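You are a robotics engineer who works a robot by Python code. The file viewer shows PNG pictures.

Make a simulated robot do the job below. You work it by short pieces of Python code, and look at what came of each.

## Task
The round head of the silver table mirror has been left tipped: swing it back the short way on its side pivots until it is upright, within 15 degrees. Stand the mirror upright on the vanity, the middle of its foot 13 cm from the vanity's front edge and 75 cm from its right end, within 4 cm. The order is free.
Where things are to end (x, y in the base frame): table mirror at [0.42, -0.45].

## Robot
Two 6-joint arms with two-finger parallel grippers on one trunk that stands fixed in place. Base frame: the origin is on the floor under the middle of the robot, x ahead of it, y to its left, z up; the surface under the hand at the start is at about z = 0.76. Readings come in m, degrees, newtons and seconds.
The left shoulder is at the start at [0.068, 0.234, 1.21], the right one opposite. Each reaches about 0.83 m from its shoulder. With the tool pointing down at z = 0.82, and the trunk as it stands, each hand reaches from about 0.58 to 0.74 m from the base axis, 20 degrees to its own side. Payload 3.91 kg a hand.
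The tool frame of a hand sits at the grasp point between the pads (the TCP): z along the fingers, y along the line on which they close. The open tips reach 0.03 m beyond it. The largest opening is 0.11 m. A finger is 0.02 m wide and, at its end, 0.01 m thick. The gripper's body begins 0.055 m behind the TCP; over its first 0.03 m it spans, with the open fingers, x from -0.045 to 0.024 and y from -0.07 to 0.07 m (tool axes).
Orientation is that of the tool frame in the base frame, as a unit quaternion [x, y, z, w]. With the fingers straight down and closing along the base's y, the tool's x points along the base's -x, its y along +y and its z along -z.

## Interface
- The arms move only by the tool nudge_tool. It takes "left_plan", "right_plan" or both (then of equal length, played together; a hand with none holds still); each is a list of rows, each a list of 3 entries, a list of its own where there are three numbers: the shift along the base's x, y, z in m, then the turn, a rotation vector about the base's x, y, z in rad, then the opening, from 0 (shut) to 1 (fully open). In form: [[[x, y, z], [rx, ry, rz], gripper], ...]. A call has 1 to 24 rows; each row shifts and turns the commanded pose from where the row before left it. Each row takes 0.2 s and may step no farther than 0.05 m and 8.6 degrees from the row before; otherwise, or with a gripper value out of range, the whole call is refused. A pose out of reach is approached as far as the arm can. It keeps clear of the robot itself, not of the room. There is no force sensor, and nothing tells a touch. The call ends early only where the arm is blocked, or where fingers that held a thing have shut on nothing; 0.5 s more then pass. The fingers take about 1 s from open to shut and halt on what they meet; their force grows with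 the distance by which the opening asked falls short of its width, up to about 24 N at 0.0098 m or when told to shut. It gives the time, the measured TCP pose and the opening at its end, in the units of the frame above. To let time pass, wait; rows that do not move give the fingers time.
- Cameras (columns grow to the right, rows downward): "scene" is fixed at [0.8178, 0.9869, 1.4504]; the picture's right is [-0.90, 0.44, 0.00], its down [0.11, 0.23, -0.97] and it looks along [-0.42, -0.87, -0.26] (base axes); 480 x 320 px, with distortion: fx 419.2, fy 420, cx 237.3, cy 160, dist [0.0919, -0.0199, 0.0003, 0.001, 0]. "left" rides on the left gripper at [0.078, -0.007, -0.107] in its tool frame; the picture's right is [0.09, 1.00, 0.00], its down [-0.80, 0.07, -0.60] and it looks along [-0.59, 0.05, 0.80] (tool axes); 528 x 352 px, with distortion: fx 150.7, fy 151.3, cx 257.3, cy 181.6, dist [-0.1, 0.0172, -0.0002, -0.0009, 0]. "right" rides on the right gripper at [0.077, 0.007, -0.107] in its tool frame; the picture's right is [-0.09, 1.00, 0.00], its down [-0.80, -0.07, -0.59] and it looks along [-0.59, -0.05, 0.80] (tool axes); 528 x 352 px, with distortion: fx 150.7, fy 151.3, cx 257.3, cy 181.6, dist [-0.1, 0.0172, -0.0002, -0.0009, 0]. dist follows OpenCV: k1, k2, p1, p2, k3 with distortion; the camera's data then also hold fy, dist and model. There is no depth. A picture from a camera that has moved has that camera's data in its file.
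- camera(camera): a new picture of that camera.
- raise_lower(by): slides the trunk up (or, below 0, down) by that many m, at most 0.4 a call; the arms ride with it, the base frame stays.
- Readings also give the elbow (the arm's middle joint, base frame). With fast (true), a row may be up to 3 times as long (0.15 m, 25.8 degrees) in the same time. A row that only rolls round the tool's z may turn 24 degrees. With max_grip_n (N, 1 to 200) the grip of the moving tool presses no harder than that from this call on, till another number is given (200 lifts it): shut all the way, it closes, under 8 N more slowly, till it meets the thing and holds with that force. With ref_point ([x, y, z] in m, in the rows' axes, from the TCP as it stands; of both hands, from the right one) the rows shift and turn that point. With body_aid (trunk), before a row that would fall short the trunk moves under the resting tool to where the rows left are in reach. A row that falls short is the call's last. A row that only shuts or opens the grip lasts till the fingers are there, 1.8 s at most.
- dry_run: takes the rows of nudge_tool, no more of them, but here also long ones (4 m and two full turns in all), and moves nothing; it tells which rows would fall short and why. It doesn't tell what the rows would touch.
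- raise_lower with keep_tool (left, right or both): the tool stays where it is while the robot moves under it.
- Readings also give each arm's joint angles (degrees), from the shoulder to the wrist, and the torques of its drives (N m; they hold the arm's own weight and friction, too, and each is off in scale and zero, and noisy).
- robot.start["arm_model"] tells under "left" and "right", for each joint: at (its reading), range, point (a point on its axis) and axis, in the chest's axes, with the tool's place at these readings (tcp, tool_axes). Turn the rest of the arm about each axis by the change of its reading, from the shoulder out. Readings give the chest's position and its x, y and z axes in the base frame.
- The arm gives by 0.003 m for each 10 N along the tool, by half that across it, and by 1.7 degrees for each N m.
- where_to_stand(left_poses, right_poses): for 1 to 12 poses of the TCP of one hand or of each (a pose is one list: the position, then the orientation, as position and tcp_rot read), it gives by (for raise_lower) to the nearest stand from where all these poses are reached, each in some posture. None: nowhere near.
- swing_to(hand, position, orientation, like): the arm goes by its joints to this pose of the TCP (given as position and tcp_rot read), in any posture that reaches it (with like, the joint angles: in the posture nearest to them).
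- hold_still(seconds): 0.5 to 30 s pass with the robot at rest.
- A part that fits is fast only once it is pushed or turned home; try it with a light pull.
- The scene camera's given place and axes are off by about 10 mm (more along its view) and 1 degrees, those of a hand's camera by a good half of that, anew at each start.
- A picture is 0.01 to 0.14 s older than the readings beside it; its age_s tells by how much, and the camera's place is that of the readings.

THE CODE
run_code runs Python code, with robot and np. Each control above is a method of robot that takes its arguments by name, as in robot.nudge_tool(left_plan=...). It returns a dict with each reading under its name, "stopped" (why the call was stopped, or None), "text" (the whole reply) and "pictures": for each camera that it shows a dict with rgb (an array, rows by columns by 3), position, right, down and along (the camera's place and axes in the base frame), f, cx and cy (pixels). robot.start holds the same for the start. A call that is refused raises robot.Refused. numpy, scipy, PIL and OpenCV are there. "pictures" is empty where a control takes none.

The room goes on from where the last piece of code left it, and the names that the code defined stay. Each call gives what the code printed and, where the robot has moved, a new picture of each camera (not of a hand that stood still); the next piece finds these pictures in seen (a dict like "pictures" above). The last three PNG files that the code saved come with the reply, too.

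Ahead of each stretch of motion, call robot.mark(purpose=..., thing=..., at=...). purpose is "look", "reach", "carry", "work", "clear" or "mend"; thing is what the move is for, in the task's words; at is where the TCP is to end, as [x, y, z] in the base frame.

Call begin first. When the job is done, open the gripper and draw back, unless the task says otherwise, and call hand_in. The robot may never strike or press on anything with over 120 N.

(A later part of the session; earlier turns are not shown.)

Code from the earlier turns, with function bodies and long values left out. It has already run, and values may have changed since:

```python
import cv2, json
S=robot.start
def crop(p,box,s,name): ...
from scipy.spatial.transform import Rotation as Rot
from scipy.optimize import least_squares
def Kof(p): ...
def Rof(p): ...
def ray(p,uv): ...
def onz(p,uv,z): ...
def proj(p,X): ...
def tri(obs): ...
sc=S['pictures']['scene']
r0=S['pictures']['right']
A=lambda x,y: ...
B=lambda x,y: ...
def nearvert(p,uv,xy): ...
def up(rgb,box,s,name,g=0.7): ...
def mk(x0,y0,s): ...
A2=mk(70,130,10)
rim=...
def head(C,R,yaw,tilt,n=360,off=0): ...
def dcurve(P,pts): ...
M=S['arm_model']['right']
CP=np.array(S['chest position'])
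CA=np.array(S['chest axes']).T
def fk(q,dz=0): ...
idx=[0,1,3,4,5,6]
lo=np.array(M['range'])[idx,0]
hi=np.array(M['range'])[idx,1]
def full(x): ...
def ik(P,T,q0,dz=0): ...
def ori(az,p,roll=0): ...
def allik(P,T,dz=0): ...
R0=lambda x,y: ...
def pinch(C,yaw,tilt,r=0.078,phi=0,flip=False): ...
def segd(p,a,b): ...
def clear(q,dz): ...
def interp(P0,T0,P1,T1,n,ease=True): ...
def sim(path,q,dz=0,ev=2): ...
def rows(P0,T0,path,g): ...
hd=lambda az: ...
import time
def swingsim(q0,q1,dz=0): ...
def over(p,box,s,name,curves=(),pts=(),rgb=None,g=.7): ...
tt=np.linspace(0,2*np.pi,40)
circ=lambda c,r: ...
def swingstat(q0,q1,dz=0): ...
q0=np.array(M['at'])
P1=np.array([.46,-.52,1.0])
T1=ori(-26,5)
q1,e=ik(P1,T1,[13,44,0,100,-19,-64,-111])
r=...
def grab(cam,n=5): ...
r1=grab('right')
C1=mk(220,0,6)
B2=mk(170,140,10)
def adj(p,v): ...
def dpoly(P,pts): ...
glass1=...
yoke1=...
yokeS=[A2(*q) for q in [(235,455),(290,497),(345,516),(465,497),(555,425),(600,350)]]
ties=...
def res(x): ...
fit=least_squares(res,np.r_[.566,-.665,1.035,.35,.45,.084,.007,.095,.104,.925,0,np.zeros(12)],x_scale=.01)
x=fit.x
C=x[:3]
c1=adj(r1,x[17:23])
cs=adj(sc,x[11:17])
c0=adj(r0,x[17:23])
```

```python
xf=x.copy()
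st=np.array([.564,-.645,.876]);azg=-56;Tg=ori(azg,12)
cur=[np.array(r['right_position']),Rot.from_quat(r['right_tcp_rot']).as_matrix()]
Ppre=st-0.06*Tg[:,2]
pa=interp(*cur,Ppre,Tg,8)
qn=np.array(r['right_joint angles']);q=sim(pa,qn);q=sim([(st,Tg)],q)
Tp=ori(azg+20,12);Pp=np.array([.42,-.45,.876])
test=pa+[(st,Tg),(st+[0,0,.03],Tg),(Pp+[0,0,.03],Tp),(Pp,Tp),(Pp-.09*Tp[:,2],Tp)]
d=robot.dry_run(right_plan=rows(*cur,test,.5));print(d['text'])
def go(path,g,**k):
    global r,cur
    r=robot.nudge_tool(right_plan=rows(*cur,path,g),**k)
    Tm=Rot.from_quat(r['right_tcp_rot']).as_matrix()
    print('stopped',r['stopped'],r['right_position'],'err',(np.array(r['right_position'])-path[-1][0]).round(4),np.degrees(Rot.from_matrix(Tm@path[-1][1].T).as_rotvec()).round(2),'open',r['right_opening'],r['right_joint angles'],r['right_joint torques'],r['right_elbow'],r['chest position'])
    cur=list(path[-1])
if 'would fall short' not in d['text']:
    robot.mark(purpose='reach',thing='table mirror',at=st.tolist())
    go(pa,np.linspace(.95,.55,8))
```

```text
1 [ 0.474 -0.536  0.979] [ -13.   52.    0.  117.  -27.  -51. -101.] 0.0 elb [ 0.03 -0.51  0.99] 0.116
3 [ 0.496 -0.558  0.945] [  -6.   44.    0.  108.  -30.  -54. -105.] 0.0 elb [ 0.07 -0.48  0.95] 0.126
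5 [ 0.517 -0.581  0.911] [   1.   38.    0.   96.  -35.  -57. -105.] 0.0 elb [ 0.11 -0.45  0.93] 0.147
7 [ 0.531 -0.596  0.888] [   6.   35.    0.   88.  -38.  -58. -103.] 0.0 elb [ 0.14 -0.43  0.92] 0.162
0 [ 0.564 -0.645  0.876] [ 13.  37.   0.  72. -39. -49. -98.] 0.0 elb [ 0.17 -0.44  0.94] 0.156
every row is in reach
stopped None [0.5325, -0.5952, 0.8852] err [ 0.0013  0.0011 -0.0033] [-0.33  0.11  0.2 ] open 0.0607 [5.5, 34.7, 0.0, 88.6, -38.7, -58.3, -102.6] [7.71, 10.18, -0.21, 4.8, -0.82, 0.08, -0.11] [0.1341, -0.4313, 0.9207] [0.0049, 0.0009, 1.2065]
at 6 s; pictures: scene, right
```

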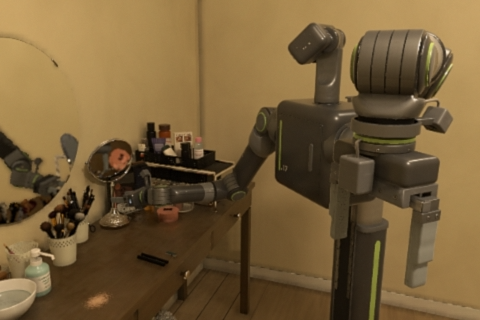

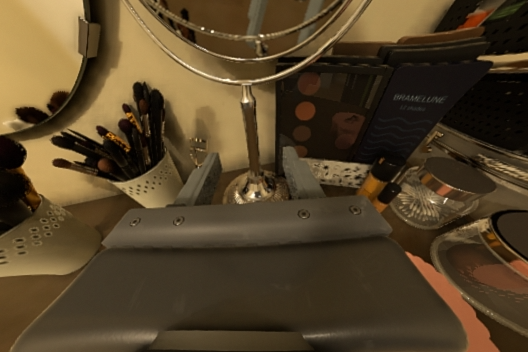

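```python
r2=grab('right');c2=adj(r2,xf[17:23]);x=xf
over(c2,(110,0,390,220),4,'a.png',[head(C,x[7],x[3],0,120)[70:110]],[[x[0],x[1],z] for z in (.8,.825,.85,.875,.9,.925)])
s2=grab('scene');up(s2['rgb'],(60,110,260,290),5,'b.png')
print(robot.camera(camera='scene')['text'])
```

```text
taken
at 6 s; pictures: a.png, b.png
```

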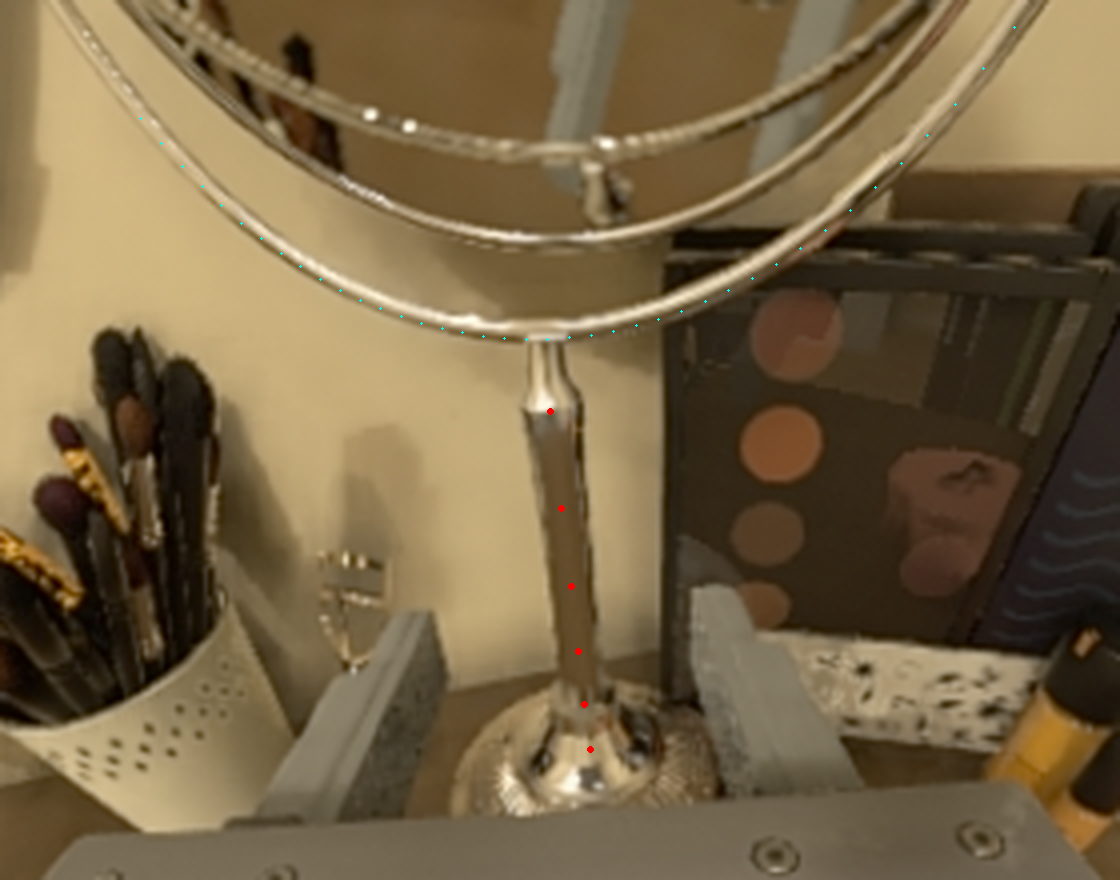

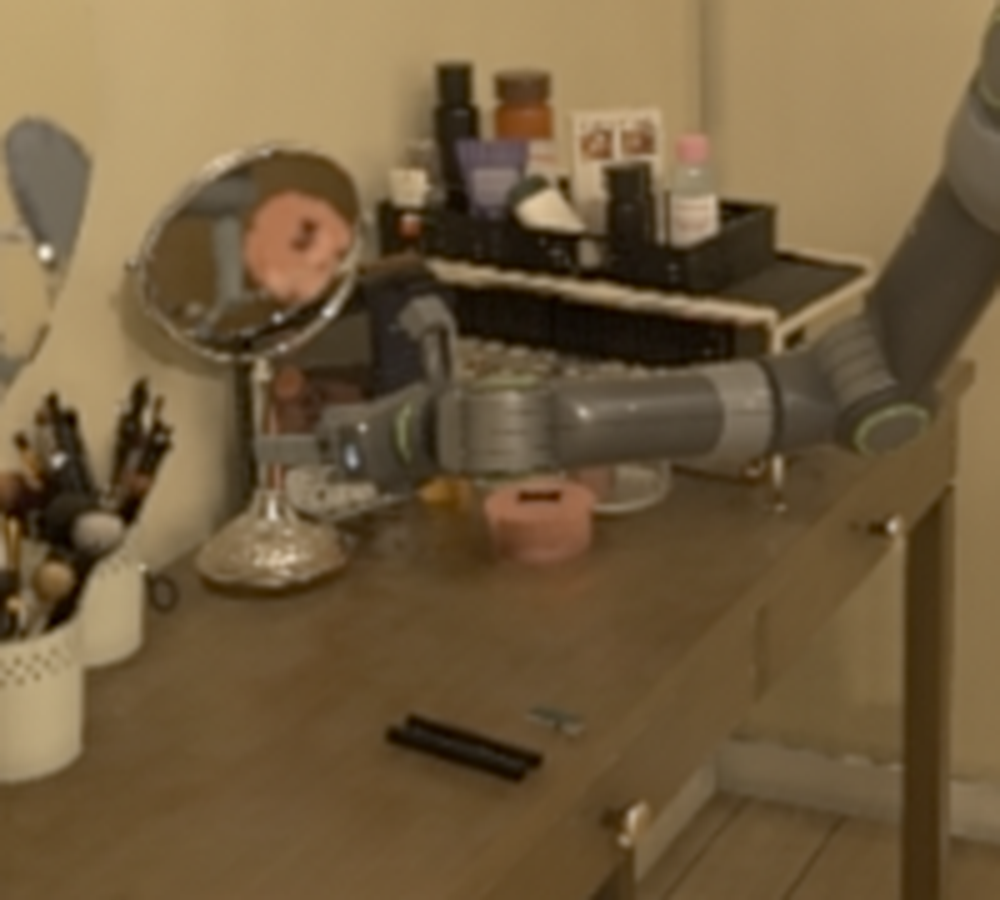

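```python
st=np.array([.564,-.645,.894])
robot.mark(purpose='reach',thing='table mirror',at=st.tolist())
pa=interp(*cur,st,Tg,4)
go(pa+[pa[-1]],[.55,.55,.5,.45,0])
```

```text
stopped None [0.5644, -0.6453, 0.8938] err [ 0.0004 -0.0003 -0.0002] [-0.22 -0.22  0.2 ] open 0.0139 [11.7, 38.9, 0.0, 76.8, -36.1, -51.5, -100.4] [8.39, 10.63, -0.11, 3.91, -0.49, 0.0, -0.01] [0.1717, -0.4515, 0.946] [0.0046, 0.0009, 1.2065]
at 9 s; pictures: scene, right
```

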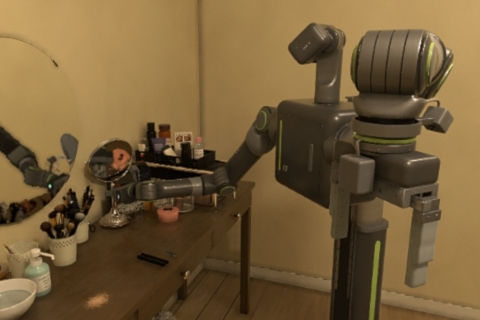

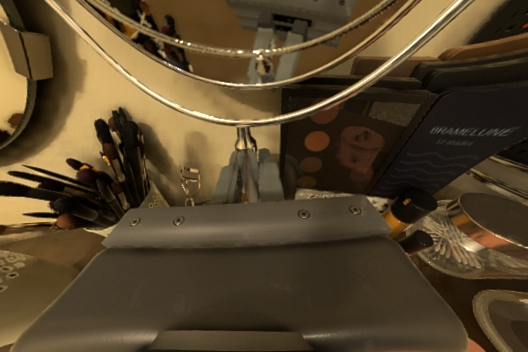

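```python
r3=grab('right');rackc=np.array([.153,-.588,.933])
azp=azg+20;Tp=ori(azp,12);Pp=np.array([.42,-.45,.894])
pa=[(st+[0,0,.008],Tg)]
n=13
for i in range(1,n+1):
    u=i/n;s=(1-np.cos(np.pi*u))/2
    h=np.interp(u,[0,.08,.2,.7,1],[.008,.02,.03,.03,.014])
    pa.append((st+(Pp-st)*s+[0,0,h],ori(azg+20*s**1.6,12)))
q=np.array(r['right_joint angles']);cl=[]
for P,T in pa: q,e=ik(P,T,q);cl.append(clear(q,0))
print(np.round(cl,3));d=robot.dry_run(right_plan=rows(*cur,pa,0));print(d['text'])
if min(cl)>.11 and 'fall short' not in d['text']:
    robot.mark(purpose='carry',thing='table mirror',at=Pp.tolist());go(pa,0)
```

```text
[0.137 0.133 0.13  0.129 0.131 0.136 0.144 0.155 0.168 0.182 0.198 0.211
 0.22  0.224]
every row is in reach
stopped None [0.4197, -0.4497, 0.9065] err [-0.0003  0.0003 -0.0015] [-0.09 -0.36  0.04] open 0.0139 [-19.0, 25.2, 0.0, 124.0, -38.5, -51.3, -116.3] [4.49, 7.42, -0.08, 8.79, -1.78, 1.02, -0.05] [-0.0196, -0.3818, 0.902] [0.0035, 0.0001, 1.2072]
at 12 s; pictures: scene, right
```

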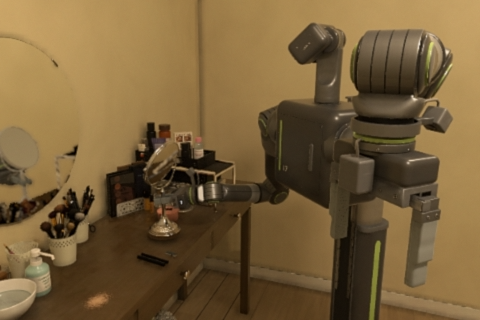

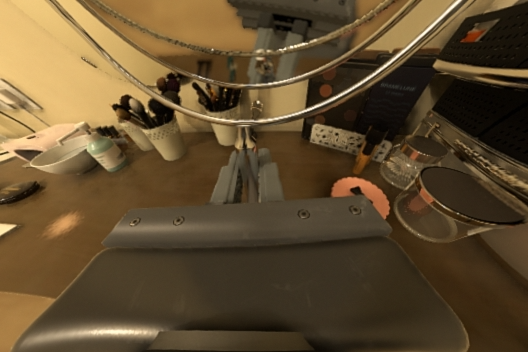

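```python
def mirpts(C,yaw,tilt):
    y,t=np.radians([yaw,tilt]);C=np.array(C)
    o=[head(C,R,y,t,60,off) for R in (.09,.07,.04) for off in (-.005,.005)]+[head(C,.097,y,0,60)[30:]]
    a=np.array([np.cos(y),np.sin(y),0]);o+=[[C+a*.106,C-a*.106],[[C[0],C[1],z] for z in np.linspace(.8,.94,10)]]
    o+=[np.c_[C[0]+.057*np.cos(tt),C[1]+.057*np.sin(tt),.775+0*tt]]
    return np.vstack(o)
def boxd(L,lo_,hi_): return np.linalg.norm(np.maximum(0,np.maximum(np.array(lo_)-L,L-np.array(hi_))),axis=1).min()
def handd(P,T,pts,w=.06):
    L=(pts-P)@T
    return min(boxd(L,[-.011,w/2,-.06],[.011,w/2+.018,.03]),boxd(L,[-.011,-w/2-.018,-.06],[.011,-w/2,.03]),boxd(L,[-.048,-.07,-.23],[.04,.07,-.055]),boxd(L,[.04,-.02,-.15],[.108,.035,-.09]))
Cm=np.array([.42,-.45,1.0344]);mp=mirpts(Cm,40,24.5)
def swingcol(qa,qb):
    ds=[];
    for s in np.linspace(0,1,31):
        p,t,pts=fk(qa+(qb-qa)*s);ds.append(handd(p,t,mp))
    return round(min(ds),3),round(np.argmin(ds)/30,2)
qn=np.array(r['right_joint angles'])
for back,up_,azb in ((.08,.02,-36),(.09,.05,-36),(.09,.06,-25)):
  Pb=Pp-back*hd(azp)+[0,0,up_];qa,e=ik(Pb,ori(azb,12),qn)
  print('back',Pb,qa.round(0),round(e,3),robot.dry_run(right_plan=rows(*cur,[(Pp,Tp),(Pb,ori(azb,12))],.5))['text'])
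  for phi in (-2,-4):
   for rr,tl in ((.15,24.5),(.17,24.5),(.17,12)):
    P,_=pinch(Cm,40,24.5,r=rr,phi=phi);_,T=pinch(Cm,40,tl,r=rr,phi=phi);qb,e=ik(P,T,[0,137,0,133,-81,59,5])
    print('  ',phi,rr,tl,qb[idx].round(0),round(e,3),swingstat(qa,qb),swingcol(qa,qb))
for phi in (-2,-4):
    sim([pinch(Cm,40,t,r=r_,phi=phi) for t,r_ in ((24.5,.17),(24.5,.12),(24.5,.085),(12,.085),(0,.085),(0,.12),(0,.18))],[0,137,0,133,-81,59,5],ev=1)
```

```text
back [ 0.3553 -0.403   0.914 ] [ -29.   13.    0.  134.  -44.  -47. -124.] 0.0 every row is in reach
   -2 0.15 24.5 [  5. 135. 132. -78.  63.   4.] 0.0 [0.148 0.    0.14  0.459] (np.float64(0.0), np.float64(0.2))
   -2 0.17 24.5 [  8. 136. 132. -74.  65.   3.] 0.0 [0.15  0.    0.139 0.47 ] (np.float64(0.0), np.float64(0.23))
   -2 0.17 12 [  6. 134. 124. -61.  68. -10.] 0.0 [0.138 0.    0.135 0.428] (np.float64(0.0), np.float64(0.2))
   -4 0.15 24.5 [ 10. 125. 133. -82.  71.   5.] 0.0 [0.166 0.    0.138 0.494] (np.float64(0.0), np.float64(0.53))
   -4 0.17 24.5 [ 14. 127. 133. -78.  73.   4.] 0.0 [0.168 0.    0.136 0.505] (np.float64(0.0), np.float64(0.17))
   -4 0.17 12 [ 12. 126. 125. -65.  75.  -7.] 0.0 [0.154 0.    0.133 0.46 ] (np.float64(0.0), np.float64(0.23))
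back [ 0.3472 -0.3971  0.944 ] [ -29.   13.    0.  140.  -40.  -52. -129.] 0.0 every row is in reach
   -2 0.15 24.5 [  5. 135. 132. -78.  63.   4.] 0.0 [0.158 0.    0.147 0.469] (np.float64(0.001), np.float64(0.23))
   -2 0.17 24.5 [  8. 136. 132. -74.  65.   3.] 0.0 [0.159 0.    0.145 0.477] (np.float64(0.0), np.float64(0.17))
   -2 0.17 12 [  6. 134. 124. -61.  68. -10.] 0.0 [0.145 0.    0.141 0.427] (np.float64(0.0), np.float64(0.23))
   -4 0.15 24.5 [ 10. 125. 133. -82.  71.   5.] 0.0 [0.175 0.    0.143 0.506] (np.float64(0.0), np.float64(0.2))
   -4 0.17 24.5 [ 14. 127. 133. -78.  73.   4.] 0.0 [0.176 0.    0.141 0.514] (np.float64(0.0), np.float64(0.2))
   -4 0.17 12 [ 12. 126. 125. -65.  75.  -7.] 0.0 [0.161 0.    0.138 0.461] (np.float64(0.0), np.float64(0.23))
back [ 0.3472 -0.3971  0.954 ] [ -33.   27.    0.  141.  -32.  -47. -123.] 0.0 every row is in reach
   -2 0.15 24.5 [  5. 135. 132. -78.  63.   4.] 0.0 [0.155 0.    0.157 0.437] (np.float64(0.001), np.float64(0.93))
   -2 0.17 24.5 [  8. 136. 132. -74.  65.   3.] 0.0 [0.156 0.    0.156 0.445] (np.float64(0.008), np.float64(0.2))
   -2 0.17 12 [  6. 134. 124. -61.  68. -10.] 0.0 [0.141 0.    0.152 0.399] (np.float64(0.0), np.float64(0.5))
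   -4 0.15 24.5 [ 10. 125. 133. -82.  71.   5.] 0.0 [0.171 0.    0.154 0.472] (np.float64(0.002), np.float64(0.93))
   -4 0.17 24.5 [ 14. 127. 133. -78.  73.   4.] 0.0 [0.172 0.    0.152 0.48 ] (np.float64(0.008), np.float64(0.2))
   -4 0.17 12 [ 12. 126. 125. -65.  75.  -7.] 0.0 [0.156 0.    0.149 0.43 ] (np.float64(0.0), np.float64(0.53))
0 [ 0.37  -0.4    1.189] [  8. 136.   0. 132. -74.  65.   3.] 0.0 elb [ 0.07 -0.48  1.46] 0.45
1 [ 0.385 -0.415  1.144] [ -2. 134.   0. 132. -84.  59.   7.] 0.0 elb [ 0.1  -0.49  1.45] 0.447
2 [ 0.395 -0.425  1.112] [-10. 135.   0. 131. -90.  53.  11.] 0.0 elb [ 0.13 -0.48  1.45] 0.447
3 [ 0.406 -0.438  1.117] [-12. 134.   0. 119. -68.  54. -12.] 0.0 elb [ 0.13 -0.49  1.44] 0.446
4 [ 0.418 -0.452  1.119] [-20. 138.   0. 106. -46.  57. -33.] 0.0 elb [ 0.16 -0.47  1.45] 0.448
5 [ 0.417 -0.453  1.154] [-15. 137.   0. 104. -45.  64. -34.] 0.0 elb [ 0.14 -0.47  1.45] 0.449
6 [ 0.415 -0.454  1.214] [ -9. 139.   0.  99. -41.  73. -37.] 0.0 elb [ 0.13 -0.46  1.47] 0.452
0 [ 0.366 -0.404  1.189] [ 14. 127.   0. 133. -78.  73.   4.] 0.0 elb [ 0.07 -0.51  1.42] 0.437
1 [ 0.382 -0.417  1.143] [  3. 125.   0. 133. -87.  66.   7.] 0.0 elb [ 0.09 -0.52  1.41] 0.433
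2 [ 0.393 -0.427  1.112] [ -6. 128.   0. 132. -92.  58.  10.] 0.0 elb [ 0.11 -0.51  1.42] 0.437
3 [ 0.404 -0.44   1.117] [ -9. 129.   0. 120. -71.  57. -11.] 0.0 elb [ 0.12 -0.51  1.42] 0.438
4 [ 0.415 -0.454  1.119] [-18. 134.   0. 107. -48.  58. -32.] 0.0 elb [ 0.15 -0.49  1.44] 0.444
5 [ 0.414 -0.455  1.154] [-12. 133.   0. 105. -47.  65. -32.] 0.0 elb [ 0.13 -0.49  1.44] 0.445
6 [ 0.41  -0.458  1.214] [ -5. 135.   0. 100. -44.  75. -35.] 0.0 elb [ 0.11 -0.48  1.45] 0.448
at 12 s; pictures: scene
```

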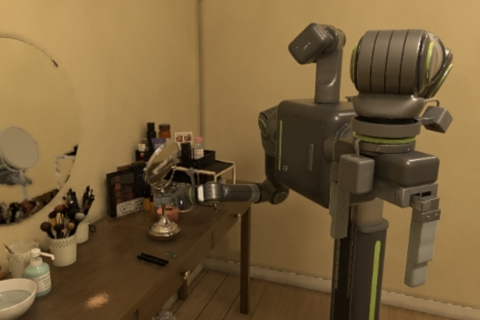

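```python
def pinch2(C,yaw,tilt,phi,psi,back=0,r=.082):
    P,_=pinch(C,yaw,tilt,r=r,phi=phi);_,T=pinch(C,yaw,tilt,phi=psi);return P-back*T[:,2],T
import itertools
t=time.time();good=[]
for yaw,dz,psi,dphi in itertools.product((40,30,20,10,0),(.1,.14,.18,.235),(-40,-55,-70,-85,-100),(0,25)):
    phi=max(psi+dphi,-72)
    if dphi==0 and psi<-90: continue
    q=np.array([-40,60,0,120,-70,-35,-80.]);mg=99;qs=[]
    for tl,b in ((25,.06),(25,0),(12,0),(-2,0),(-2,.06)):
        P,T=pinch2(Cm,yaw,tl,phi,psi,b);q,e=ik(P,T,q,dz)
        if q[5]>0 and not qs:
            q=q.copy();q[4]=(q[4]+360)%360-180;q[6]=(q[6]+360)%360-180;q[5]*=-1;q,e=ik(P,T,q,dz)
        if e>1e-3: mg=-1;break
        mg=min(mg,(q[idx]-lo).min(),(hi-q[idx]).min(),-q[5]-12,102-q[1]);qs.append(q[idx].round(0))
        if mg<0:break
    if mg>2: print(yaw,dz,psi,phi,round(mg),qs[0],qs[1],qs[3],qs[4])
print(time.time()-t)
```

```text
30 0.1 -85 -72 6 [ -60.   85.  101. -136.  -58.   -6.] [ -47.   78.  104. -145.  -43.    1.] [ -45.   79.  101. -150.  -45.   34.] [ -58.   86.   98. -140.  -59.   26.]
20 0.1 -100 -72 14 [ -49.   66.   99. -149.  -58.   -2.] [ -41.   64.  103. -150.  -47.   -0.] [ -41.   63.  103. -144.  -46.   22.] [ -49.   65.  100. -144.  -57.   21.]
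20 0.14 -85 -72 11 [ -55.   69.  107. -139.  -43.  -12.] [ -43.   64.  107. -146.  -31.   -6.] [ -42.   66.  105. -150.  -33.   27.] [ -54.   72.  103. -142.  -46.   20.]
20 0.14 -85 -60 9 [ -57.   72.  110. -133.  -43.  -17.] [ -44.   66.  111. -139.  -30.  -12.] [ -43.   70.  107. -143.  -33.   22.] [ -56.   76.  106. -135.  -47.   16.]
10 0.1 -100 -72 14 [ -52.   61.  109. -139.  -50.  -17.] [ -43.   60.  111. -137.  -39.  -18.] [ -43.   59.  111. -130.  -39.    3.] [ -52.   59.  110. -134.  -49.    5.]
10 0.14 -85 -72 10 [ -56.   62.  116. -123.  -36.  -32.] [ -44.   58.  115. -121.  -24.  -34.] [ -44.   62.  113. -126.  -26.    1.] [ -56.   67.  113. -125.  -39.    0.]
10 0.14 -85 -60 8 [ -57.   65.  119. -116.  -36.  -37.] [ -44.   60.  118. -113.  -23.  -42.] [ -45.   66.  115. -118.  -27.   -5.] [ -58.   71.  116. -118.  -41.   -4.]
10 0.14 -100 -72 12 [ -46.   52.  102. -151.  -49.   -8.] [ -38.   51.  104. -152.  -39.   -8.] [ -38.   51.  105. -145.  -38.   13.] [ -46.   51.  103. -146.  -48.   14.]
10 0.18 -85 -72 10 [ -50.   53.  109. -141.  -32.  -20.] [ -40.   50.  108. -144.  -22.  -17.] [ -40.   53.  106. -148.  -24.   16.] [ -50.   56.  107. -142.  -34.   12.]
10 0.18 -85 -60 8 [ -51.   55.  113. -134.  -30.  -25.] [ -40.   51.  112. -136.  -20.  -24.] [ -40.   56.  108. -140.  -23.   11.] [ -51.   60.  109. -136.  -34.    7.]
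10 0.235 -55 -30 2 [ -43.   58.  134.  -11.  -35. -142.] [ -31.   48.  125.    4.  -35. -163.] [ -34.   67.  115.   42.  -14. -160.] [-56.  91. 121. -66. -19. -38.]
0 0.1 -85 -72 4 [-59.  63. 130. -92. -39. -64.] [-46.  60. 128. -78. -30. -77.] [-48.  66. 126. -83. -32. -40.] [-62.  70. 128. -95. -43. -29.]
0 0.1 -100 -72 14 [ -52.   53.  117. -129.  -42.  -33.] [ -42.   53.  118. -121.  -33.  -39.] [ -42.   52.  118. -114.  -35.  -19.] [ -52.   51.  118. -124.  -42.  -12.]
0 0.14 -85 -72 9 [ -54.   52.  124. -105.  -29.  -57.] [-43.  50. 121. -91. -21. -70.] [-44.  54. 119. -97. -23. -33.] [ -55.   57.  122. -107.  -32.  -23.]
0 0.14 -85 -60 10 [-54.  54. 127. -97. -30. -64.] [-42.  51. 124. -81. -22. -79.] [-44.  58. 122. -89. -25. -38.] [ -56.   62.  124. -100.  -35.  -27.]
0 0.14 -100 -72 18 [ -48.   45.  110. -142.  -41.  -24.] [ -39.   45.  111. -138.  -32.  -27.] [ -39.   44.  111. -130.  -33.   -8.] [ -47.   43.  111. -137.  -41.   -3.]
0 0.18 -70 -70 3 [ -52.   50.  131.  -55.  -26. -106.] [ -40.   46.  124.  -37.  -23. -125.] [-42.  57. 120. -51. -15. -76.] [-57.  66. 125. -78. -25. -45.]
0 0.18 -70 -45 7 [ -49.   53.  136.  -43.  -31. -116.] [ -37.   48.  129.  -26.  -29. -135.] [-42.  64. 124. -42. -20. -77.] [-59.  77. 129. -70. -34. -45.]
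0 0.18 -85 -72 5 [ -50.   43.  117. -122.  -25.  -45.] [ -40.   42.  114. -112.  -17.  -54.] [ -40.   46.  113. -118.  -19.  -18.] [ -51.   48.  115. -124.  -27.  -12.]
0 0.18 -85 -60 5 [ -50.   45.  120. -114.  -24.  -52.] [ -39.   43.  117. -100.  -17.  -65.] [ -40.   49.  115. -108.  -19.  -26.] [ -51.   51.  118. -116.  -28.  -18.]
0 0.18 -100 -72 10 [ -44.   38.  102. -154.  -42.  -16.] [ -36.   39.  103. -152.  -34.  -17.] [ -36.   38.  103. -144.  -34.    2.] [ -44.   37.  103. -148.  -42.    5.]
0 0.235 -55 -55 9 [ -43.   42.  135.  -14.  -42. -150.] [ -33.   38.  126.   -7.  -40. -159.] [ -37.   57.  119.   14.  -22. -136.] [-52.  72. 127. -28. -22. -85.]
0 0.235 -55 -30 6 [ -37.   43.  138.   -8.  -50. -155.] [ -27.   38.  128.   -4.  -47. -162.] [ -33.   61.  121.   17.  -26. -134.] [-50.  81. 128. -26. -25. -79.]
0 0.235 -85 -72 7 [ -45.   35.  106. -146.  -25.  -26.] [ -36.   34.  104. -144.  -19.  -28.] [ -36.   37.  102. -148.  -20.    6.] [ -45.   39.  105. -147.  -27.    6.]
0 0.235 -85 -60 4 [ -45.   35.  110. -140.  -23.  -31.] [ -36.   35.  107. -136.  -16.  -36.] [ -36.   40.  105. -140.  -18.   -0.] [ -45.   41.  108. -141.  -26.    1.]
9.551237344741821
at 12 s; pictures: none, as the robot has not moved
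```

```python
for Pb,azb,pb in (([.385,-.34,.97],0,12),([.40,-.32,1.0],10,12),([.39,-.30,1.0],20,15),([.39,-.31,1.05],25,15),([.39,-.31,1.08],35,20)):
  Pb=np.array(Pb);qa,e=ik(Pb,ori(azb,pb),[-30,50,0,135,0,-30,-140])
  print('back',Pb,qa.round(0),round(e,3),round(handd(Pb,ori(azb,pb),mp),3))
  for rr,tl,fo in ((.18,24.5,0),(.20,24.5,0),(.19,28,.02)):
    P,_=pinch(Cm,40,24.5,r=rr,phi=-3);P=P-fo*hd(-50);_,T=pinch(Cm,40,tl,r=rr,phi=-3);qb,e=ik(P,T,[0,137,0,133,-81,59,5])
    print('  ',rr,tl,qb[idx].round(0),round(e,3),swingstat(qa,qb),swingcol(qa,qb))
```

```text
back [ 0.385 -0.34   0.97 ] [ -29.   38.    0.  141.   -8.  -33. -137.] 0.0 0.053
   0.18 24.5 [ 13. 133. 132. -74.  69.   2.] 0.0 [0.142 0.    0.155 0.416] (np.float64(0.011), np.float64(0.47))
   0.2 24.5 [ 15. 135. 132. -70.  70.   0.] 0.0 [0.141 0.    0.155 0.42 ] (np.float64(0.01), np.float64(0.47))
   0.19 28 [ 15. 138. 137. -73.  66.   6.] 0.0 [0.146 0.    0.157 0.434] (np.float64(0.023), np.float64(0.43))
back [ 0.4  -0.32  1.  ] [ -25.   48.    0.  142.    3.  -32. -138.] 0.0 0.056
   0.18 24.5 [ 13. 133. 132. -74.  69.   2.] 0.0 [0.137 0.    0.158 0.399] (np.float64(0.018), np.float64(0.43))
   0.2 24.5 [ 15. 135. 132. -70.  70.   0.] 0.0 [0.135 0.    0.158 0.402] (np.float64(0.017), np.float64(0.4))
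   0.19 28 [ 15. 138. 137. -73.  66.   6.] 0.0 [0.141 0.    0.16  0.415] (np.float64(0.028), np.float64(0.13))
back [ 0.39 -0.3   1.  ] [ -26.   55.    0.  142.   16.  -27. -146.] 0.0 0.064
   0.18 24.5 [ 13. 133. 132. -74.  69.   2.] 0.0 [0.128 0.    0.165 0.391] (np.float64(0.02), np.float64(0.4))
   0.2 24.5 [ 15. 135. 132. -70.  70.   0.] 0.0 [0.128 0.    0.165 0.394] (np.float64(0.02), np.float64(0.4))
   0.19 28 [ 15. 138. 137. -73.  66.   6.] 0.0 [0.134 0.    0.167 0.404] (np.float64(0.031), np.float64(0.37))
back [ 0.39 -0.31  1.05] [-33.  88.   0. 144. -32. -23. -77.] 0.0 0.03
   0.18 24.5 [ 13. 133. 132. -74.  69.   2.] 0.0 [0.075 0.    0.234 0.272] (np.float64(0.02), np.float64(0.87))
   0.2 24.5 [ 15. 135. 132. -70.  70.   0.] 0.0 [0.077 0.    0.234 0.277] (np.float64(0.03), np.float64(0.0))
   0.19 28 [ 15. 138. 137. -73.  66.   6.] 0.0 [0.087 0.    0.234 0.283] (np.float64(0.03), np.float64(0.0))
back [ 0.39 -0.31  1.08] [-35. 107.   0. 141. -58. -24. -42.] 0.024 0.02
   0.18 24.5 [ 13. 133. 132. -74.  69.   2.] 0.0 [0.029 0.    0.282 0.212] (np.float64(0.014), np.float64(0.8))
   0.2 24.5 [ 15. 135. 132. -70.  70.   0.] 0.0 [0.03  0.    0.282 0.221] (np.float64(0.019), np.float64(0.5))
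   0.19 28 [ 15. 138. 137. -73.  66.   6.] 0.0 [0.042 0.    0.282 0.223] (np.float64(0.025), np.float64(0.0))
at 12 s; pictures: none, as the robot has not moved
```

```python
from scipy.optimize import minimize
AX=[np.array(a)/max(np.linalg.norm(a),1e-9) for a in M['axis']];PT=np.array(M['point']);AT=np.array(M['at']);TA=np.array(M['tool_axes']).T;TC=np.array(M['tcp'])
def fk(q,dz=0):
    R=np.eye(3);t=np.zeros(3);pts=np.zeros((7,3));d=np.radians(np.asarray(q)-AT)
    for i in range(7):
        p=PT[i];pts[i]=R@p+t
        if i!=2:
            Ri=cv2.Rodrigues(AX[i]*d[i])[0];t=R@(p-Ri@p)+t;R=R@Ri
    o=CP+[0,0,dz];return CA@(R@TC+t)+o,CA@R@TA,pts@CA.T+o
Pb0=Pp-.075*hd(azp)+[0,0,.015];Pn,Tn=pinch(Cm,40,24.5,r=.14,phi=-3)
ang=lambda A_,B_:np.linalg.norm(cv2.Rodrigues(A_@B_.T)[0])
def cost(v,pr=False,need=.06):
    qa,qb=full(v[:6]*50),full(v[6:]*50);F_=[fk(qa+(qb-qa)*s) for s in np.linspace(0,1,13)]
    seq=[(Pb0,Tp)]+[f[:2] for f in F_]+[(Pn,Tn)]
    L=sum(np.linalg.norm(b[0]-a[0])+.08*ang(a[1],b[1]) for a,b in zip(seq,seq[1:]))
    ds=np.array([handd(f[0],f[1],mp,.055) for f in F_]);dv=max(segd(f[0],F_[0][0],F_[-1][0]) for f in F_)
    if pr:print(round(L,3),ds.round(3),round(dv,3))
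    return L+2000*(np.maximum(0,need-ds)**2).sum()+1000*max(0,dv-.17)**2
bd=[(-55,60),(10,92),(40,139),(-150,150),(-100,-25),(-160,160),(-55,60),(122,143),(40,139),(-150,150),(25,105),(-160,160)]
t=time.time()
o=minimize(cost,np.array([-20,45,135,10,-30,-140,15,138,137,-73,66,6])/50,bounds=np.array(bd)/50,method='SLSQP',options=dict(maxiter=60,eps=1e-4));cost(o.x,True)
qa,qb=full(o.x[:6]*50),full(o.x[6:]*50);print(qa.round(0),qb.round(0),time.time()-t);swingsim(qa,qb)
print(fk(qa)[1],fk(qb)[1],fk(qa)[2][5],fk(qb)[2][5])
```

```text
0.725 [0.064 0.063 0.062 0.061 0.06  0.06  0.06  0.06  0.06  0.06  0.06  0.06
 0.06 ] 0.003
[   9.   92.    0.  139.   57.  -36. -152.] [ -19.  125.    0.  126.   66.   25. -160.] 2.6051769256591797
0.0 [ 0.466 -0.29   1.175] [ 0.83  0.41 -0.38] elbow [ 0.11 -0.58  1.22] dev 0.0 rack 0.292
0.12 [ 0.467 -0.291  1.174] [ 0.81  0.45 -0.37] elbow [ 0.11 -0.58  1.24] dev 0.002 rack 0.314
0.25 [ 0.467 -0.292  1.173] [ 0.79  0.49 -0.36] elbow [ 0.1  -0.58  1.27] dev 0.003 rack 0.334
0.38 [ 0.468 -0.293  1.174] [ 0.77  0.52 -0.35] elbow [ 0.1  -0.57  1.29] dev 0.003 rack 0.351
0.5 [ 0.468 -0.292  1.175] [ 0.75  0.56 -0.34] elbow [ 0.1  -0.57  1.31] dev 0.003 rack 0.365
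0.62 [ 0.469 -0.291  1.176] [ 0.73  0.6  -0.33] elbow [ 0.1  -0.56  1.34] dev 0.003 rack 0.376
0.75 [ 0.469 -0.288  1.177] [ 0.7   0.64 -0.31] elbow [ 0.11 -0.55  1.36] dev 0.002 rack 0.384
0.88 [ 0.469 -0.285  1.179] [ 0.67  0.68 -0.29] elbow [ 0.12 -0.54  1.38] dev 0.001 rack 0.39
1.0 [ 0.47  -0.28   1.181] [ 0.64  0.72 -0.27] elbow [ 0.13 -0.52  1.39] dev 0.0 rack 0.394
[[ 0.1888  0.529   0.8274]
 [ 0.432  -0.8014  0.4138]
 [ 0.8819  0.2793 -0.3798]] [[-0.027   0.7671  0.6409]
 [ 0.3701 -0.5879  0.7193]
 [ 0.9286  0.2567 -0.268 ]] [ 0.309  -0.3685  1.2468] [ 0.348  -0.4167  1.232 ]
at 12 s; pictures: none, as the robot has not moved
```

```python
def leg(a,b,n=5):
    rv=cv2.Rodrigues(b[1]@a[1].T)[0];return [(a[0]+(b[0]-a[0])*s,cv2.Rodrigues(rv*s)[0]@a[1]) for s in np.arange(1,n+1)/n]
def cost2(v,pr=False):
    qa,qb=full(v[:6]*50),full(v[6:]*50)
    d1=np.array([handd(*p,mp,.055) for p in leg((Pb0,Tp),fk(qa)[:2])]);d2=np.array([handd(*p,mp,.055) for p in leg(fk(qb)[:2],(Pn,Tn))])
    if pr:print(d1.round(3),d2.round(3))
    return cost(v,pr,.055)+2000*(np.maximum(0,.03-d1)**2).sum()+2000*(np.maximum(0,.028-d2)**2).sum()
bd=[(-55,60),(10,90),(40,139),(-60,60),(-100,-25),(-155,-60),(-55,60),(122,143),(40,139),(-120,-30),(25,105),(-60,60)]
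for init in ([-20,45,135,10,-30,-140,15,138,137,-73,66,6],[-10,25,135,-10,-40,-150,25,138,137,-73,66,6]):
    o=minimize(cost2,np.array(init)/50,bounds=np.array(bd)/50,method='SLSQP',options=dict(maxiter=80,eps=1e-4));cost2(o.x,True)
    qa,qb=full(o.x[:6]*50),full(o.x[6:]*50);print(qa.round(0),qb.round(0));swingsim(qa,qb)
    sim(leg((Pb0,Tp),fk(qa)[:2],8),qn);sim(leg(fk(qb)[:2],(Pn,Tn),8),qb)
```

```text
[0.056 0.029 0.068 0.102 0.106] [0.174 0.137 0.094 0.056 0.03 ]
1.151 [0.106 0.085 0.067 0.054 0.055 0.065 0.084 0.107 0.133 0.162 0.184 0.194
 0.194] 0.026
[  28.   18.    0.  139.   12.  -25. -145.] [ 20. 122.   0. 126. -30.  25. -29.]
0.0 [ 0.469 -0.188  1.329] [0.61 0.31 0.73] elbow [ 0.27 -0.33  0.92] dev 0.0 rack 0.286
0.12 [ 0.467 -0.21   1.335] [0.57 0.37 0.73] elbow [ 0.26 -0.4   0.95] dev 0.012 rack 0.215
0.25 [ 0.462 -0.224  1.342] [0.54 0.46 0.7 ] elbow [ 0.24 -0.47  0.99] dev 0.02 rack 0.161
0.38 [ 0.456 -0.231  1.347] [0.52 0.58 0.62] elbow [ 0.21 -0.52  1.05] dev 0.025 rack 0.147
0.5 [ 0.45  -0.232  1.348] [0.52 0.7  0.49] elbow [ 0.19 -0.56  1.11] dev 0.026 rack 0.184
0.62 [ 0.445 -0.233  1.344] [0.54 0.79 0.31] elbow [ 0.15 -0.58  1.18] dev 0.023 rack 0.248
0.75 [ 0.442 -0.235  1.336] [0.57 0.82 0.08] elbow [ 0.12 -0.58  1.25] dev 0.016 rack 0.321
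0.88 [ 0.44  -0.243  1.326] [ 0.61  0.77 -0.17] elbow [ 0.09 -0.56  1.33] dev 0.007 rack 0.382
1.0 [ 0.438 -0.257  1.317] [ 0.65  0.64 -0.42] elbow [ 0.07 -0.53  1.39] dev 0.0 rack 0.427
1 [ 0.387 -0.352  1.014] [ -24.   16.    0.  144.  -33.  -39. -127.] 0.0 elb [-0.05 -0.32  0.89] 0.289
3 [ 0.414 -0.297  1.119] [ -13.   20.    0.  144.  -28.  -26. -123.] 0.022 elb [ 0.01 -0.35  0.88] 0.262
5 [ 0.441 -0.243  1.224] [   6.   21.    0.  144.   -8.  -25. -133.] 0.018 elb [ 0.14 -0.36  0.88] 0.233
7 [ 0.469 -0.188  1.329] [  28.   18.    0.  139.   12.  -25. -145.] 0.0 elb [ 0.27 -0.33  0.92] 0.286
1 [ 0.423 -0.295  1.278] [ 33. 107.   0. 127. -64.  55.   0.] 0.001 elb [ 0.1  -0.57  1.32] 0.378
3 [ 0.408 -0.334  1.24 ] [ 32. 107.   0. 129. -71.  69.   3.] 0.001 elb [ 0.1  -0.57  1.32] 0.377
5 [ 0.392 -0.372  1.201] [ 19. 119.   0. 131. -75.  67.   2.] 0.0 elb [ 0.07 -0.54  1.38] 0.419
7 [ 0.377 -0.41   1.162] [  5. 130.   0. 133. -82.  65.   5.] 0.0 elb [ 0.09 -0.5   1.43] 0.442
[0.037 0.047 0.072 0.066 0.066] [0.042 0.034 0.028 0.027 0.03 ]
0.774 [0.066 0.061 0.057 0.055 0.054 0.054 0.056 0.059 0.06  0.058 0.06  0.065
 0.055] 0.077
[ -51.   90.    0.  139.  -60.  -25. -152.] [  8. 129.   0. 139. -82.  52. -46.]
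0.0 [ 0.344 -0.348  0.985] [ 0.86  0.36 -0.37] elbow [ 0.01 -0.58  1.23] dev 0.0 rack 0.206
0.12 [ 0.359 -0.314  1.005] [ 0.76  0.52 -0.39] elbow [ 0.04 -0.58  1.24] dev 0.036 rack 0.226
0.25 [ 0.366 -0.289  1.022] [ 0.64  0.62 -0.45] elbow [ 0.07 -0.58  1.26] dev 0.061 rack 0.255
0.38 [ 0.369 -0.275  1.036] [ 0.53  0.66 -0.54] elbow [ 0.09 -0.57  1.29] dev 0.074 rack 0.289
0.5 [ 0.37  -0.272  1.05 ] [ 0.44  0.62 -0.65] elbow [ 0.1  -0.57  1.31] dev 0.077 rack 0.326
0.62 [ 0.372 -0.28   1.066] [ 0.39  0.52 -0.76] elbow [ 0.11 -0.55  1.34] dev 0.069 rack 0.365
0.75 [ 0.376 -0.297  1.087] [ 0.37  0.37 -0.85] elbow [ 0.11 -0.54  1.37] dev 0.052 rack 0.403
0.88 [ 0.38  -0.32   1.116] [ 0.4   0.17 -0.9 ] elbow [ 0.1  -0.52  1.4 ] dev 0.028 rack 0.428
1.0 [ 0.381 -0.348  1.155] [ 0.45 -0.05 -0.89] elbow [ 0.08 -0.51  1.43] dev 0.0 rack 0.44
1 [ 0.355 -0.392  0.928] [ -34.   22.    0.  132.  -49.  -30. -135.] 0.0 elb [-0.11 -0.35  0.93] 0.26
3 [ 0.352 -0.377  0.947] [ -39.   37.    0.  133.  -53.  -20. -144.] 0.0 elb [-0.12 -0.43  0.98] 0.218
5 [ 0.348 -0.363  0.966] [ -43.   58.    0.  136.  -53.  -17. -154.] 0.0 elb [-0.09 -0.51  1.07] 0.185
7 [ 0.344 -0.348  0.985] [ -51.   90.    0.  139.  -60.  -25. -152.] 0.0 elb [ 0.01 -0.58  1.23] 0.206
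1 [ 0.38  -0.363  1.157] [  8. 128.   0. 139. -84.  56. -31.] 0.0 elb [ 0.08 -0.51  1.42] 0.439
3 [ 0.379 -0.379  1.158] [  8. 128.   0. 137. -84.  60. -18.] 0.0 elb [ 0.08 -0.51  1.42] 0.439
5 [ 0.378 -0.395  1.16 ] [  7. 129.   0. 135. -84.  63.  -6.] 0.0 elb [ 0.08 -0.5   1.43] 0.441
7 [ 0.377 -0.41   1.162] [  5. 130.   0. 133. -82.  65.   5.] 0.0 elb [ 0.09 -0.5   1.43] 0.442
at 12 s; pictures: none, as the robot has not moved
```

```python
from scipy.interpolate import CubicSpline
def route(yaw,dz,psi,phi,tilt=24.5,pr=False,C=Cm):
    az=yaw-76;Tp_=ori(az,12);mp_=mirpts(C,yaw,tilt)
    Pb=Pp-.085*hd(az)+[0,0,.015]
    q,e=ik(Pp,Tp_,qn);q,e=ik(Pb,Tp_,q);qb_=q.copy()
    a=(Pb+[0,0,dz],Tp_);b=pinch2(C,yaw,tilt,phi,psi,.062)
    orb=orbit(a,b,C,12)
    rest=[pinch2(C,yaw,t_,phi,psi,b_) for t_,b_ in ((tilt,.03),(tilt,0),(12,0),(-2,0),(-2,.04),(-2,.075))]
    mg=99;em=0
    for P,T in orb+rest:
        q,e=ik(P,T,q,dz);em=max(em,e);mg=min(mg,(q[idx]-lo).min(),(hi-q[idx]).min(),-q[5]-12,102-q[1])
        if pr:print(P.round(3),q[idx].round(0),round(e,3),round(handd(P,T,mp_,.055),3),round(clear(q,dz),3),fk(q,dz)[2][3].round(2))
    return round(mg,1),round(em,3),round(min(handd(*p,mp_,.055) for p in [a]+orb),3),qb_[idx].round(0)
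def orbit(a,b,C,n,bulge=.012):
    pol=lambda P:(np.hypot(*(P-C)[:2]),np.arctan2(*(C-P)[1::-1]),P[2])
    pa_,pb_=np.array(pol(a[0])),np.array(pol(b[0]));rv=cv2.Rodrigues(b[1]@a[1].T)[0];out=[]
    for u in np.arange(1,n+1)/n:
        s=.5*u+.25*(1-np.cos(np.pi*u));r_,t_,z_=pa_+(pb_-pa_)*s;r_+=bulge*np.sin(np.pi*s)
        out.append((np.array([C[0]-r_*np.cos(t_),C[1]-r_*np.sin(t_),z_]),cv2.Rodrigues(rv*s)[0]@a[1]))
    return out
for yaw in (40,32,25,20):
    for dz in (.07,.1,.13):
        print(yaw,dz,[route(yaw,dz,psi,-68)[:3] for psi in (-80,-85,-90)],route(yaw,dz,-85,-68)[3])
```

```text
40 0.07 [(np.float64(-2.7), np.float64(0.017), np.float64(0.012)), (np.float64(0.0), np.float64(0.004), np.float64(0.01)), (np.float64(5.1), np.float64(0.0), np.float64(0.007))] [ -30.   12.  133.  -45.  -45. -123.]
40 0.1 [(np.float64(0.0), np.float64(0.001), np.float64(0.016)), (np.float64(0.0), np.float64(0.005), np.float64(0.016)), (np.float64(0.0), np.float64(0.008), np.float64(0.015))] [ -30.   12.  133.  -45.  -45. -123.]
40 0.13 [(np.float64(0.0), np.float64(0.02), np.float64(0.016)), (np.float64(0.0), np.float64(0.023), np.float64(0.017)), (np.float64(0.0), np.float64(0.026), np.float64(0.016))] [ -30.   12.  133.  -45.  -45. -123.]
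32 0.07 [(np.float64(-4.7), np.float64(0.028), np.float64(0.012)), (np.float64(0.0), np.float64(0.013), np.float64(0.01)), (np.float64(1.2), np.float64(0.0), np.float64(0.007))] [ -25.    2.  132.  -53.  -49. -126.]
32 0.1 [(np.float64(0.0), np.float64(0.008), np.float64(0.016)), (np.float64(3.9), np.float64(0.0), np.float64(0.016)), (np.float64(8.9), np.float64(0.0), np.float64(0.015))] [ -25.    2.  132.  -53.  -49. -126.]
32 0.13 [(np.float64(0.5), np.float64(0.0), np.float64(0.016)), (np.float64(0.0), np.float64(0.002), np.float64(0.017)), (np.float64(0.0), np.float64(0.004), np.float64(0.016))] [ -25.    2.  132.  -53.  -49. -126.]
25 0.07 [(np.float64(-2.2), np.float64(0.038), np.float64(0.012)), (np.float64(0.0), np.float64(0.023), np.float64(0.01)), (np.float64(0.0), np.float64(0.008), np.float64(0.007))] [ -21.   -4.  130.  -61.  -53. -126.]
25 0.1 [(np.float64(0.0), np.float64(0.018), np.float64(0.016)), (np.float64(0.0), np.float64(0.003), np.float64(0.016)), (np.float64(6.5), np.float64(0.0), np.float64(0.015))] [ -21.   -4.  130.  -61.  -53. -126.]
25 0.13 [(np.float64(1.7), np.float64(0.0), np.float64(0.016)), (np.float64(8.8), np.float64(0.0), np.float64(0.017)), (np.float64(8.5), np.float64(0.0), np.float64(0.016))] [ -21.   -4.  130.  -61.  -53. -126.]
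20 0.07 [(np.float64(-0.7), np.float64(0.044), np.float64(0.012)), (np.float64(0.0), np.float64(0.028), np.float64(0.01)), (np.float64(0.0), np.float64(0.013), np.float64(0.007))] [ -18.   -8.  128.  -67.  -56. -124.]
20 0.1 [(np.float64(0.0), np.float64(0.023), np.float64(0.016)), (np.float64(0.0), np.float64(0.008), np.float64(0.016)), (np.float64(3.7), np.float64(0.0), np.float64(0.015))] [ -18.   -8.  128.  -67.  -56. -124.]
20 0.13 [(np.float64(0.0), np.float64(0.002), np.float64(0.016)), (np.float64(5.9), np.float64(0.0), np.float64(0.017)), (np.float64(11.1), np.float64(0.0), np.float64(0.016))] [ -18.   -8.  128.  -67.  -56. -124.]
at 12 s; pictures: none, as the robot has not moved
```

```python
print(route(32,.1,-88,-64,pr=True))
azp=-44;Tp=ori(azp,12)
Pb=Pp-.09*hd(azp+5)+[0,0,.02]
print(robot.dry_run(right_plan=rows(*cur,[(Pp,Tp),((Pp+Pb)/2,Tp),(Pb,ori(azp+8,12))],.5))['text'])
ps=[pinch2(Cm,32,t_,-64,-88,b_) for t_,b_ in ((24.5,.065),(24.5,0),(0,0),(0,.075))]
print(robot.where_to_stand(right_poses=[P.tolist()+Rot.from_matrix(T).as_quat().tolist() for P,T in ps])['text'])
```

```text
[ 0.352 -0.392  1.012] [ -28.    5.  133.  -51.  -46. -126.] 0.0 0.041 0.334 [-0.07 -0.26  0.99]
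[ 0.343 -0.394  1.016] [ -32.    9.  134.  -49.  -41. -123.] 0.0 0.038 0.32 [-0.1  -0.28  1.  ]
[ 0.332 -0.398  1.021] [ -36.   16.  134.  -50.  -36. -117.] 0.0 0.034 0.3 [-0.12 -0.32  1.03]
[ 0.32  -0.406  1.027] [ -41.   26.  134.  -56.  -31. -105.] 0.0 0.03 0.277 [-0.14 -0.37  1.06]
[ 0.308 -0.416  1.033] [-46.  37. 132. -70. -28. -85.] 0.0 0.022 0.249 [-0.15 -0.42  1.11]
[ 0.299 -0.43   1.039] [-51.  49. 128. -90. -30. -60.] 0.0 0.016 0.218 [-0.15 -0.47  1.17]
[ 0.292 -0.446  1.045] [ -55.   60.  124. -106.  -35.  -39.] 0.0 0.015 0.189 [-0.13 -0.51  1.22]
[ 0.289 -0.462  1.052] [ -58.   69.  118. -117.  -42.  -26.] 0.0 0.015 0.164 [-0.1  -0.54  1.26]
[ 0.289 -0.477  1.057] [ -59.   75.  112. -125.  -49.  -16.] 0.0 0.018 0.148 [-0.07 -0.55  1.29]
[ 0.291 -0.49   1.062] [ -60.   80.  107. -132.  -54.  -10.] 0.0 0.02 0.141 [-0.05 -0.56  1.3 ]
[ 0.294 -0.501  1.066] [ -59.   82.  102. -137.  -58.   -5.] 0.0 0.025 0.141 [-0.04 -0.57  1.31]
[ 0.297 -0.508  1.069] [ -57.   84.   99. -142.  -61.   -1.] 0.0 0.03 0.145 [-0.03 -0.57  1.31]
[ 0.324 -0.492  1.068] [ -51.   81.  101. -145.  -53.    2.] 0.0 0.022 0.141 [-0.03 -0.57  1.29]
[ 0.35  -0.476  1.067] [ -45.   78.  103. -149.  -46.    5.] 0.0 0.022 0.145 [-0.03 -0.57  1.27]
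[ 0.354 -0.483  1.07 ] [ -44.   78.  101. -150.  -47.   20.] 0.0 0.012 0.148 [-0.03 -0.57  1.27]
[ 0.358 -0.49   1.07 ] [ -43.   78.   99. -152.  -48.   36.] 0.0 0.001 0.151 [-0.02 -0.57  1.27]
[ 0.324 -0.511  1.072] [ -51.   82.   97. -146.  -57.   32.] 0.0 0.006 0.148 [-0.02 -0.57  1.3 ]
[ 0.295 -0.53   1.073] [ -57.   85.   94. -143.  -65.   29.] 0.0 0.035 0.154 [-0.02 -0.57  1.32]
(np.float64(6.4), np.float64(0.0), np.float64(0.015), array([ -25.,    2.,  132.,  -53.,  -49., -126.]))
every row is in reach
by: 0.1
at 12 s; pictures: scene
```

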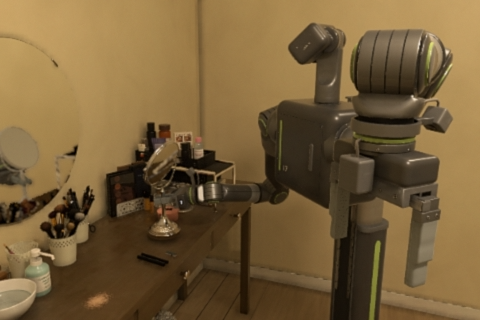

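```python
robot.mark(purpose='carry',thing='table mirror',at=Pp.tolist())
Pd=Pp+[0,0,-.0005]
go(interp(*cur,Pd,Tp,5),0)
Pb=Pp-.092*hd(azp+3)+[0,0,.025];Tb=ori(azp+6,12)
robot.mark(purpose='clear',thing='table mirror',at=Pb.tolist())
pa=[tuple(cur)]+interp(*cur,Pb,Tb,5)
go(pa,.45)
```

```text
stopped None [0.4179, -0.4479, 0.8939] err [-0.0021  0.0021  0.0004] [-0.19 -0.19  0.06] open 0.0139 [-16.2, 18.2, 0.0, 121.0, -46.5, -55.3, -115.8] [3.41, 4.73, -0.03, 6.41, -1.41, 0.69, 0.01] [-0.0054, -0.3416, 0.8832] [0.0033, 0.0008, 1.2059]
stopped None [0.3497, -0.3897, 0.9176] err [-0.0009 -0.0001 -0.0014] [-0.04  0.13  0.06] open 0.049 [-29.6, 6.4, 0.0, 135.6, -46.0, -45.9, -127.8] [-2.1, 2.1, -0.05, 5.53, -0.71, 0.61, 0.0] [-0.0822, -0.2638, 0.892] [0.0017, 0.0019, 1.2053]
at 16 s; pictures: scene, right
```

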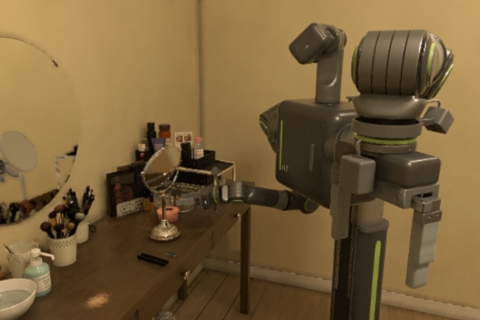

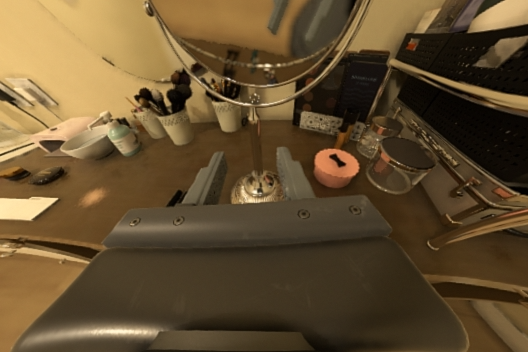

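```python
r4=grab('right');s4=grab('scene')
Cm=np.array([.418,-.448,1.0344]);mp=mirpts(Cm,32,24.5)
ds=[handd(cur[0]+[0,0,h],cur[1],mp,.05) for h in np.linspace(0,.11,12)];print(np.round(ds,3))
assert min(ds)>.025
robot.mark(purpose='reach',thing='round head of the table mirror',at=pinch2(Cm,32,24.5,-64,-88)[0].tolist())
r=robot.raise_lower(by=0.1);print(r['text'])
cur=[np.array(r['right_position']),Rot.from_quat(r['right_tcp_rot']).as_matrix()]
r5=grab('right')
def show(p,box,s,name,C,yaw,tilt):
    y,t_=np.radians([yaw,tilt]);a=np.array([np.cos(y),np.sin(y),0])
    over(p,box,s,name,[head(C,xf[5],y,t_,120,xf[6]),head(C,xf[7],y,0,120)[60:]],[[C[0],C[1],z] for z in (.8,.85,.925)]+[C+a*xf[8],C-a*xf[8]])
show(adj(r5,xf[17:23]),(110,0,400,220),4,'a.png',Cm,32,24.5)
show(adj(s4,xf[11:17]),(125,130,215,250),8,'b.png',Cm,32,24.5)
```

```text
[0.049 0.045 0.042 0.041 0.041 0.043 0.045 0.047 0.047 0.043 0.039 0.035]
clock: 17.7
left_position: [0.4694, 0.6428, 1.3416]
left_tcp_rot: [0.0, 1.0, -0.001, -0.001]
left_opening: 0.1102
left_joint angles: [-45.2, 143.5, 0.0, 41.7, -21.9, 90.4, 143.4]
left_joint torques: [11.73, 10.32, 1.26, -5.83, -0.36, 0.27, 0.07]
left_elbow: [0.2409, 0.4594, 1.5132]
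right_position: [0.3498, -0.3894, 1.0165]
right_tcp_rot: [0.735, -0.253, 0.594, 0.206]
right_opening: 0.049
right_joint angles: [-29.6, 6.3, 0.0, 135.7, -45.9, -46.0, -128.1]
right_joint torques: [-1.27, 2.13, -0.19, 6.28, -0.59, 0.47, -0.07]
right_elbow: [-0.0823, -0.2613, 0.9952]
trunk travel left (down, up): [-0.8, 0.14]
chest position: [0.0032, 0.0019, 1.3032]
chest axes: [[1.0, 0.0, -0.0022], [0.0, 1.0, -0.0016], [0.0022, 0.0016, 1.0]]
at 18 s; pictures: scene, right, left, a.png, b.png
```

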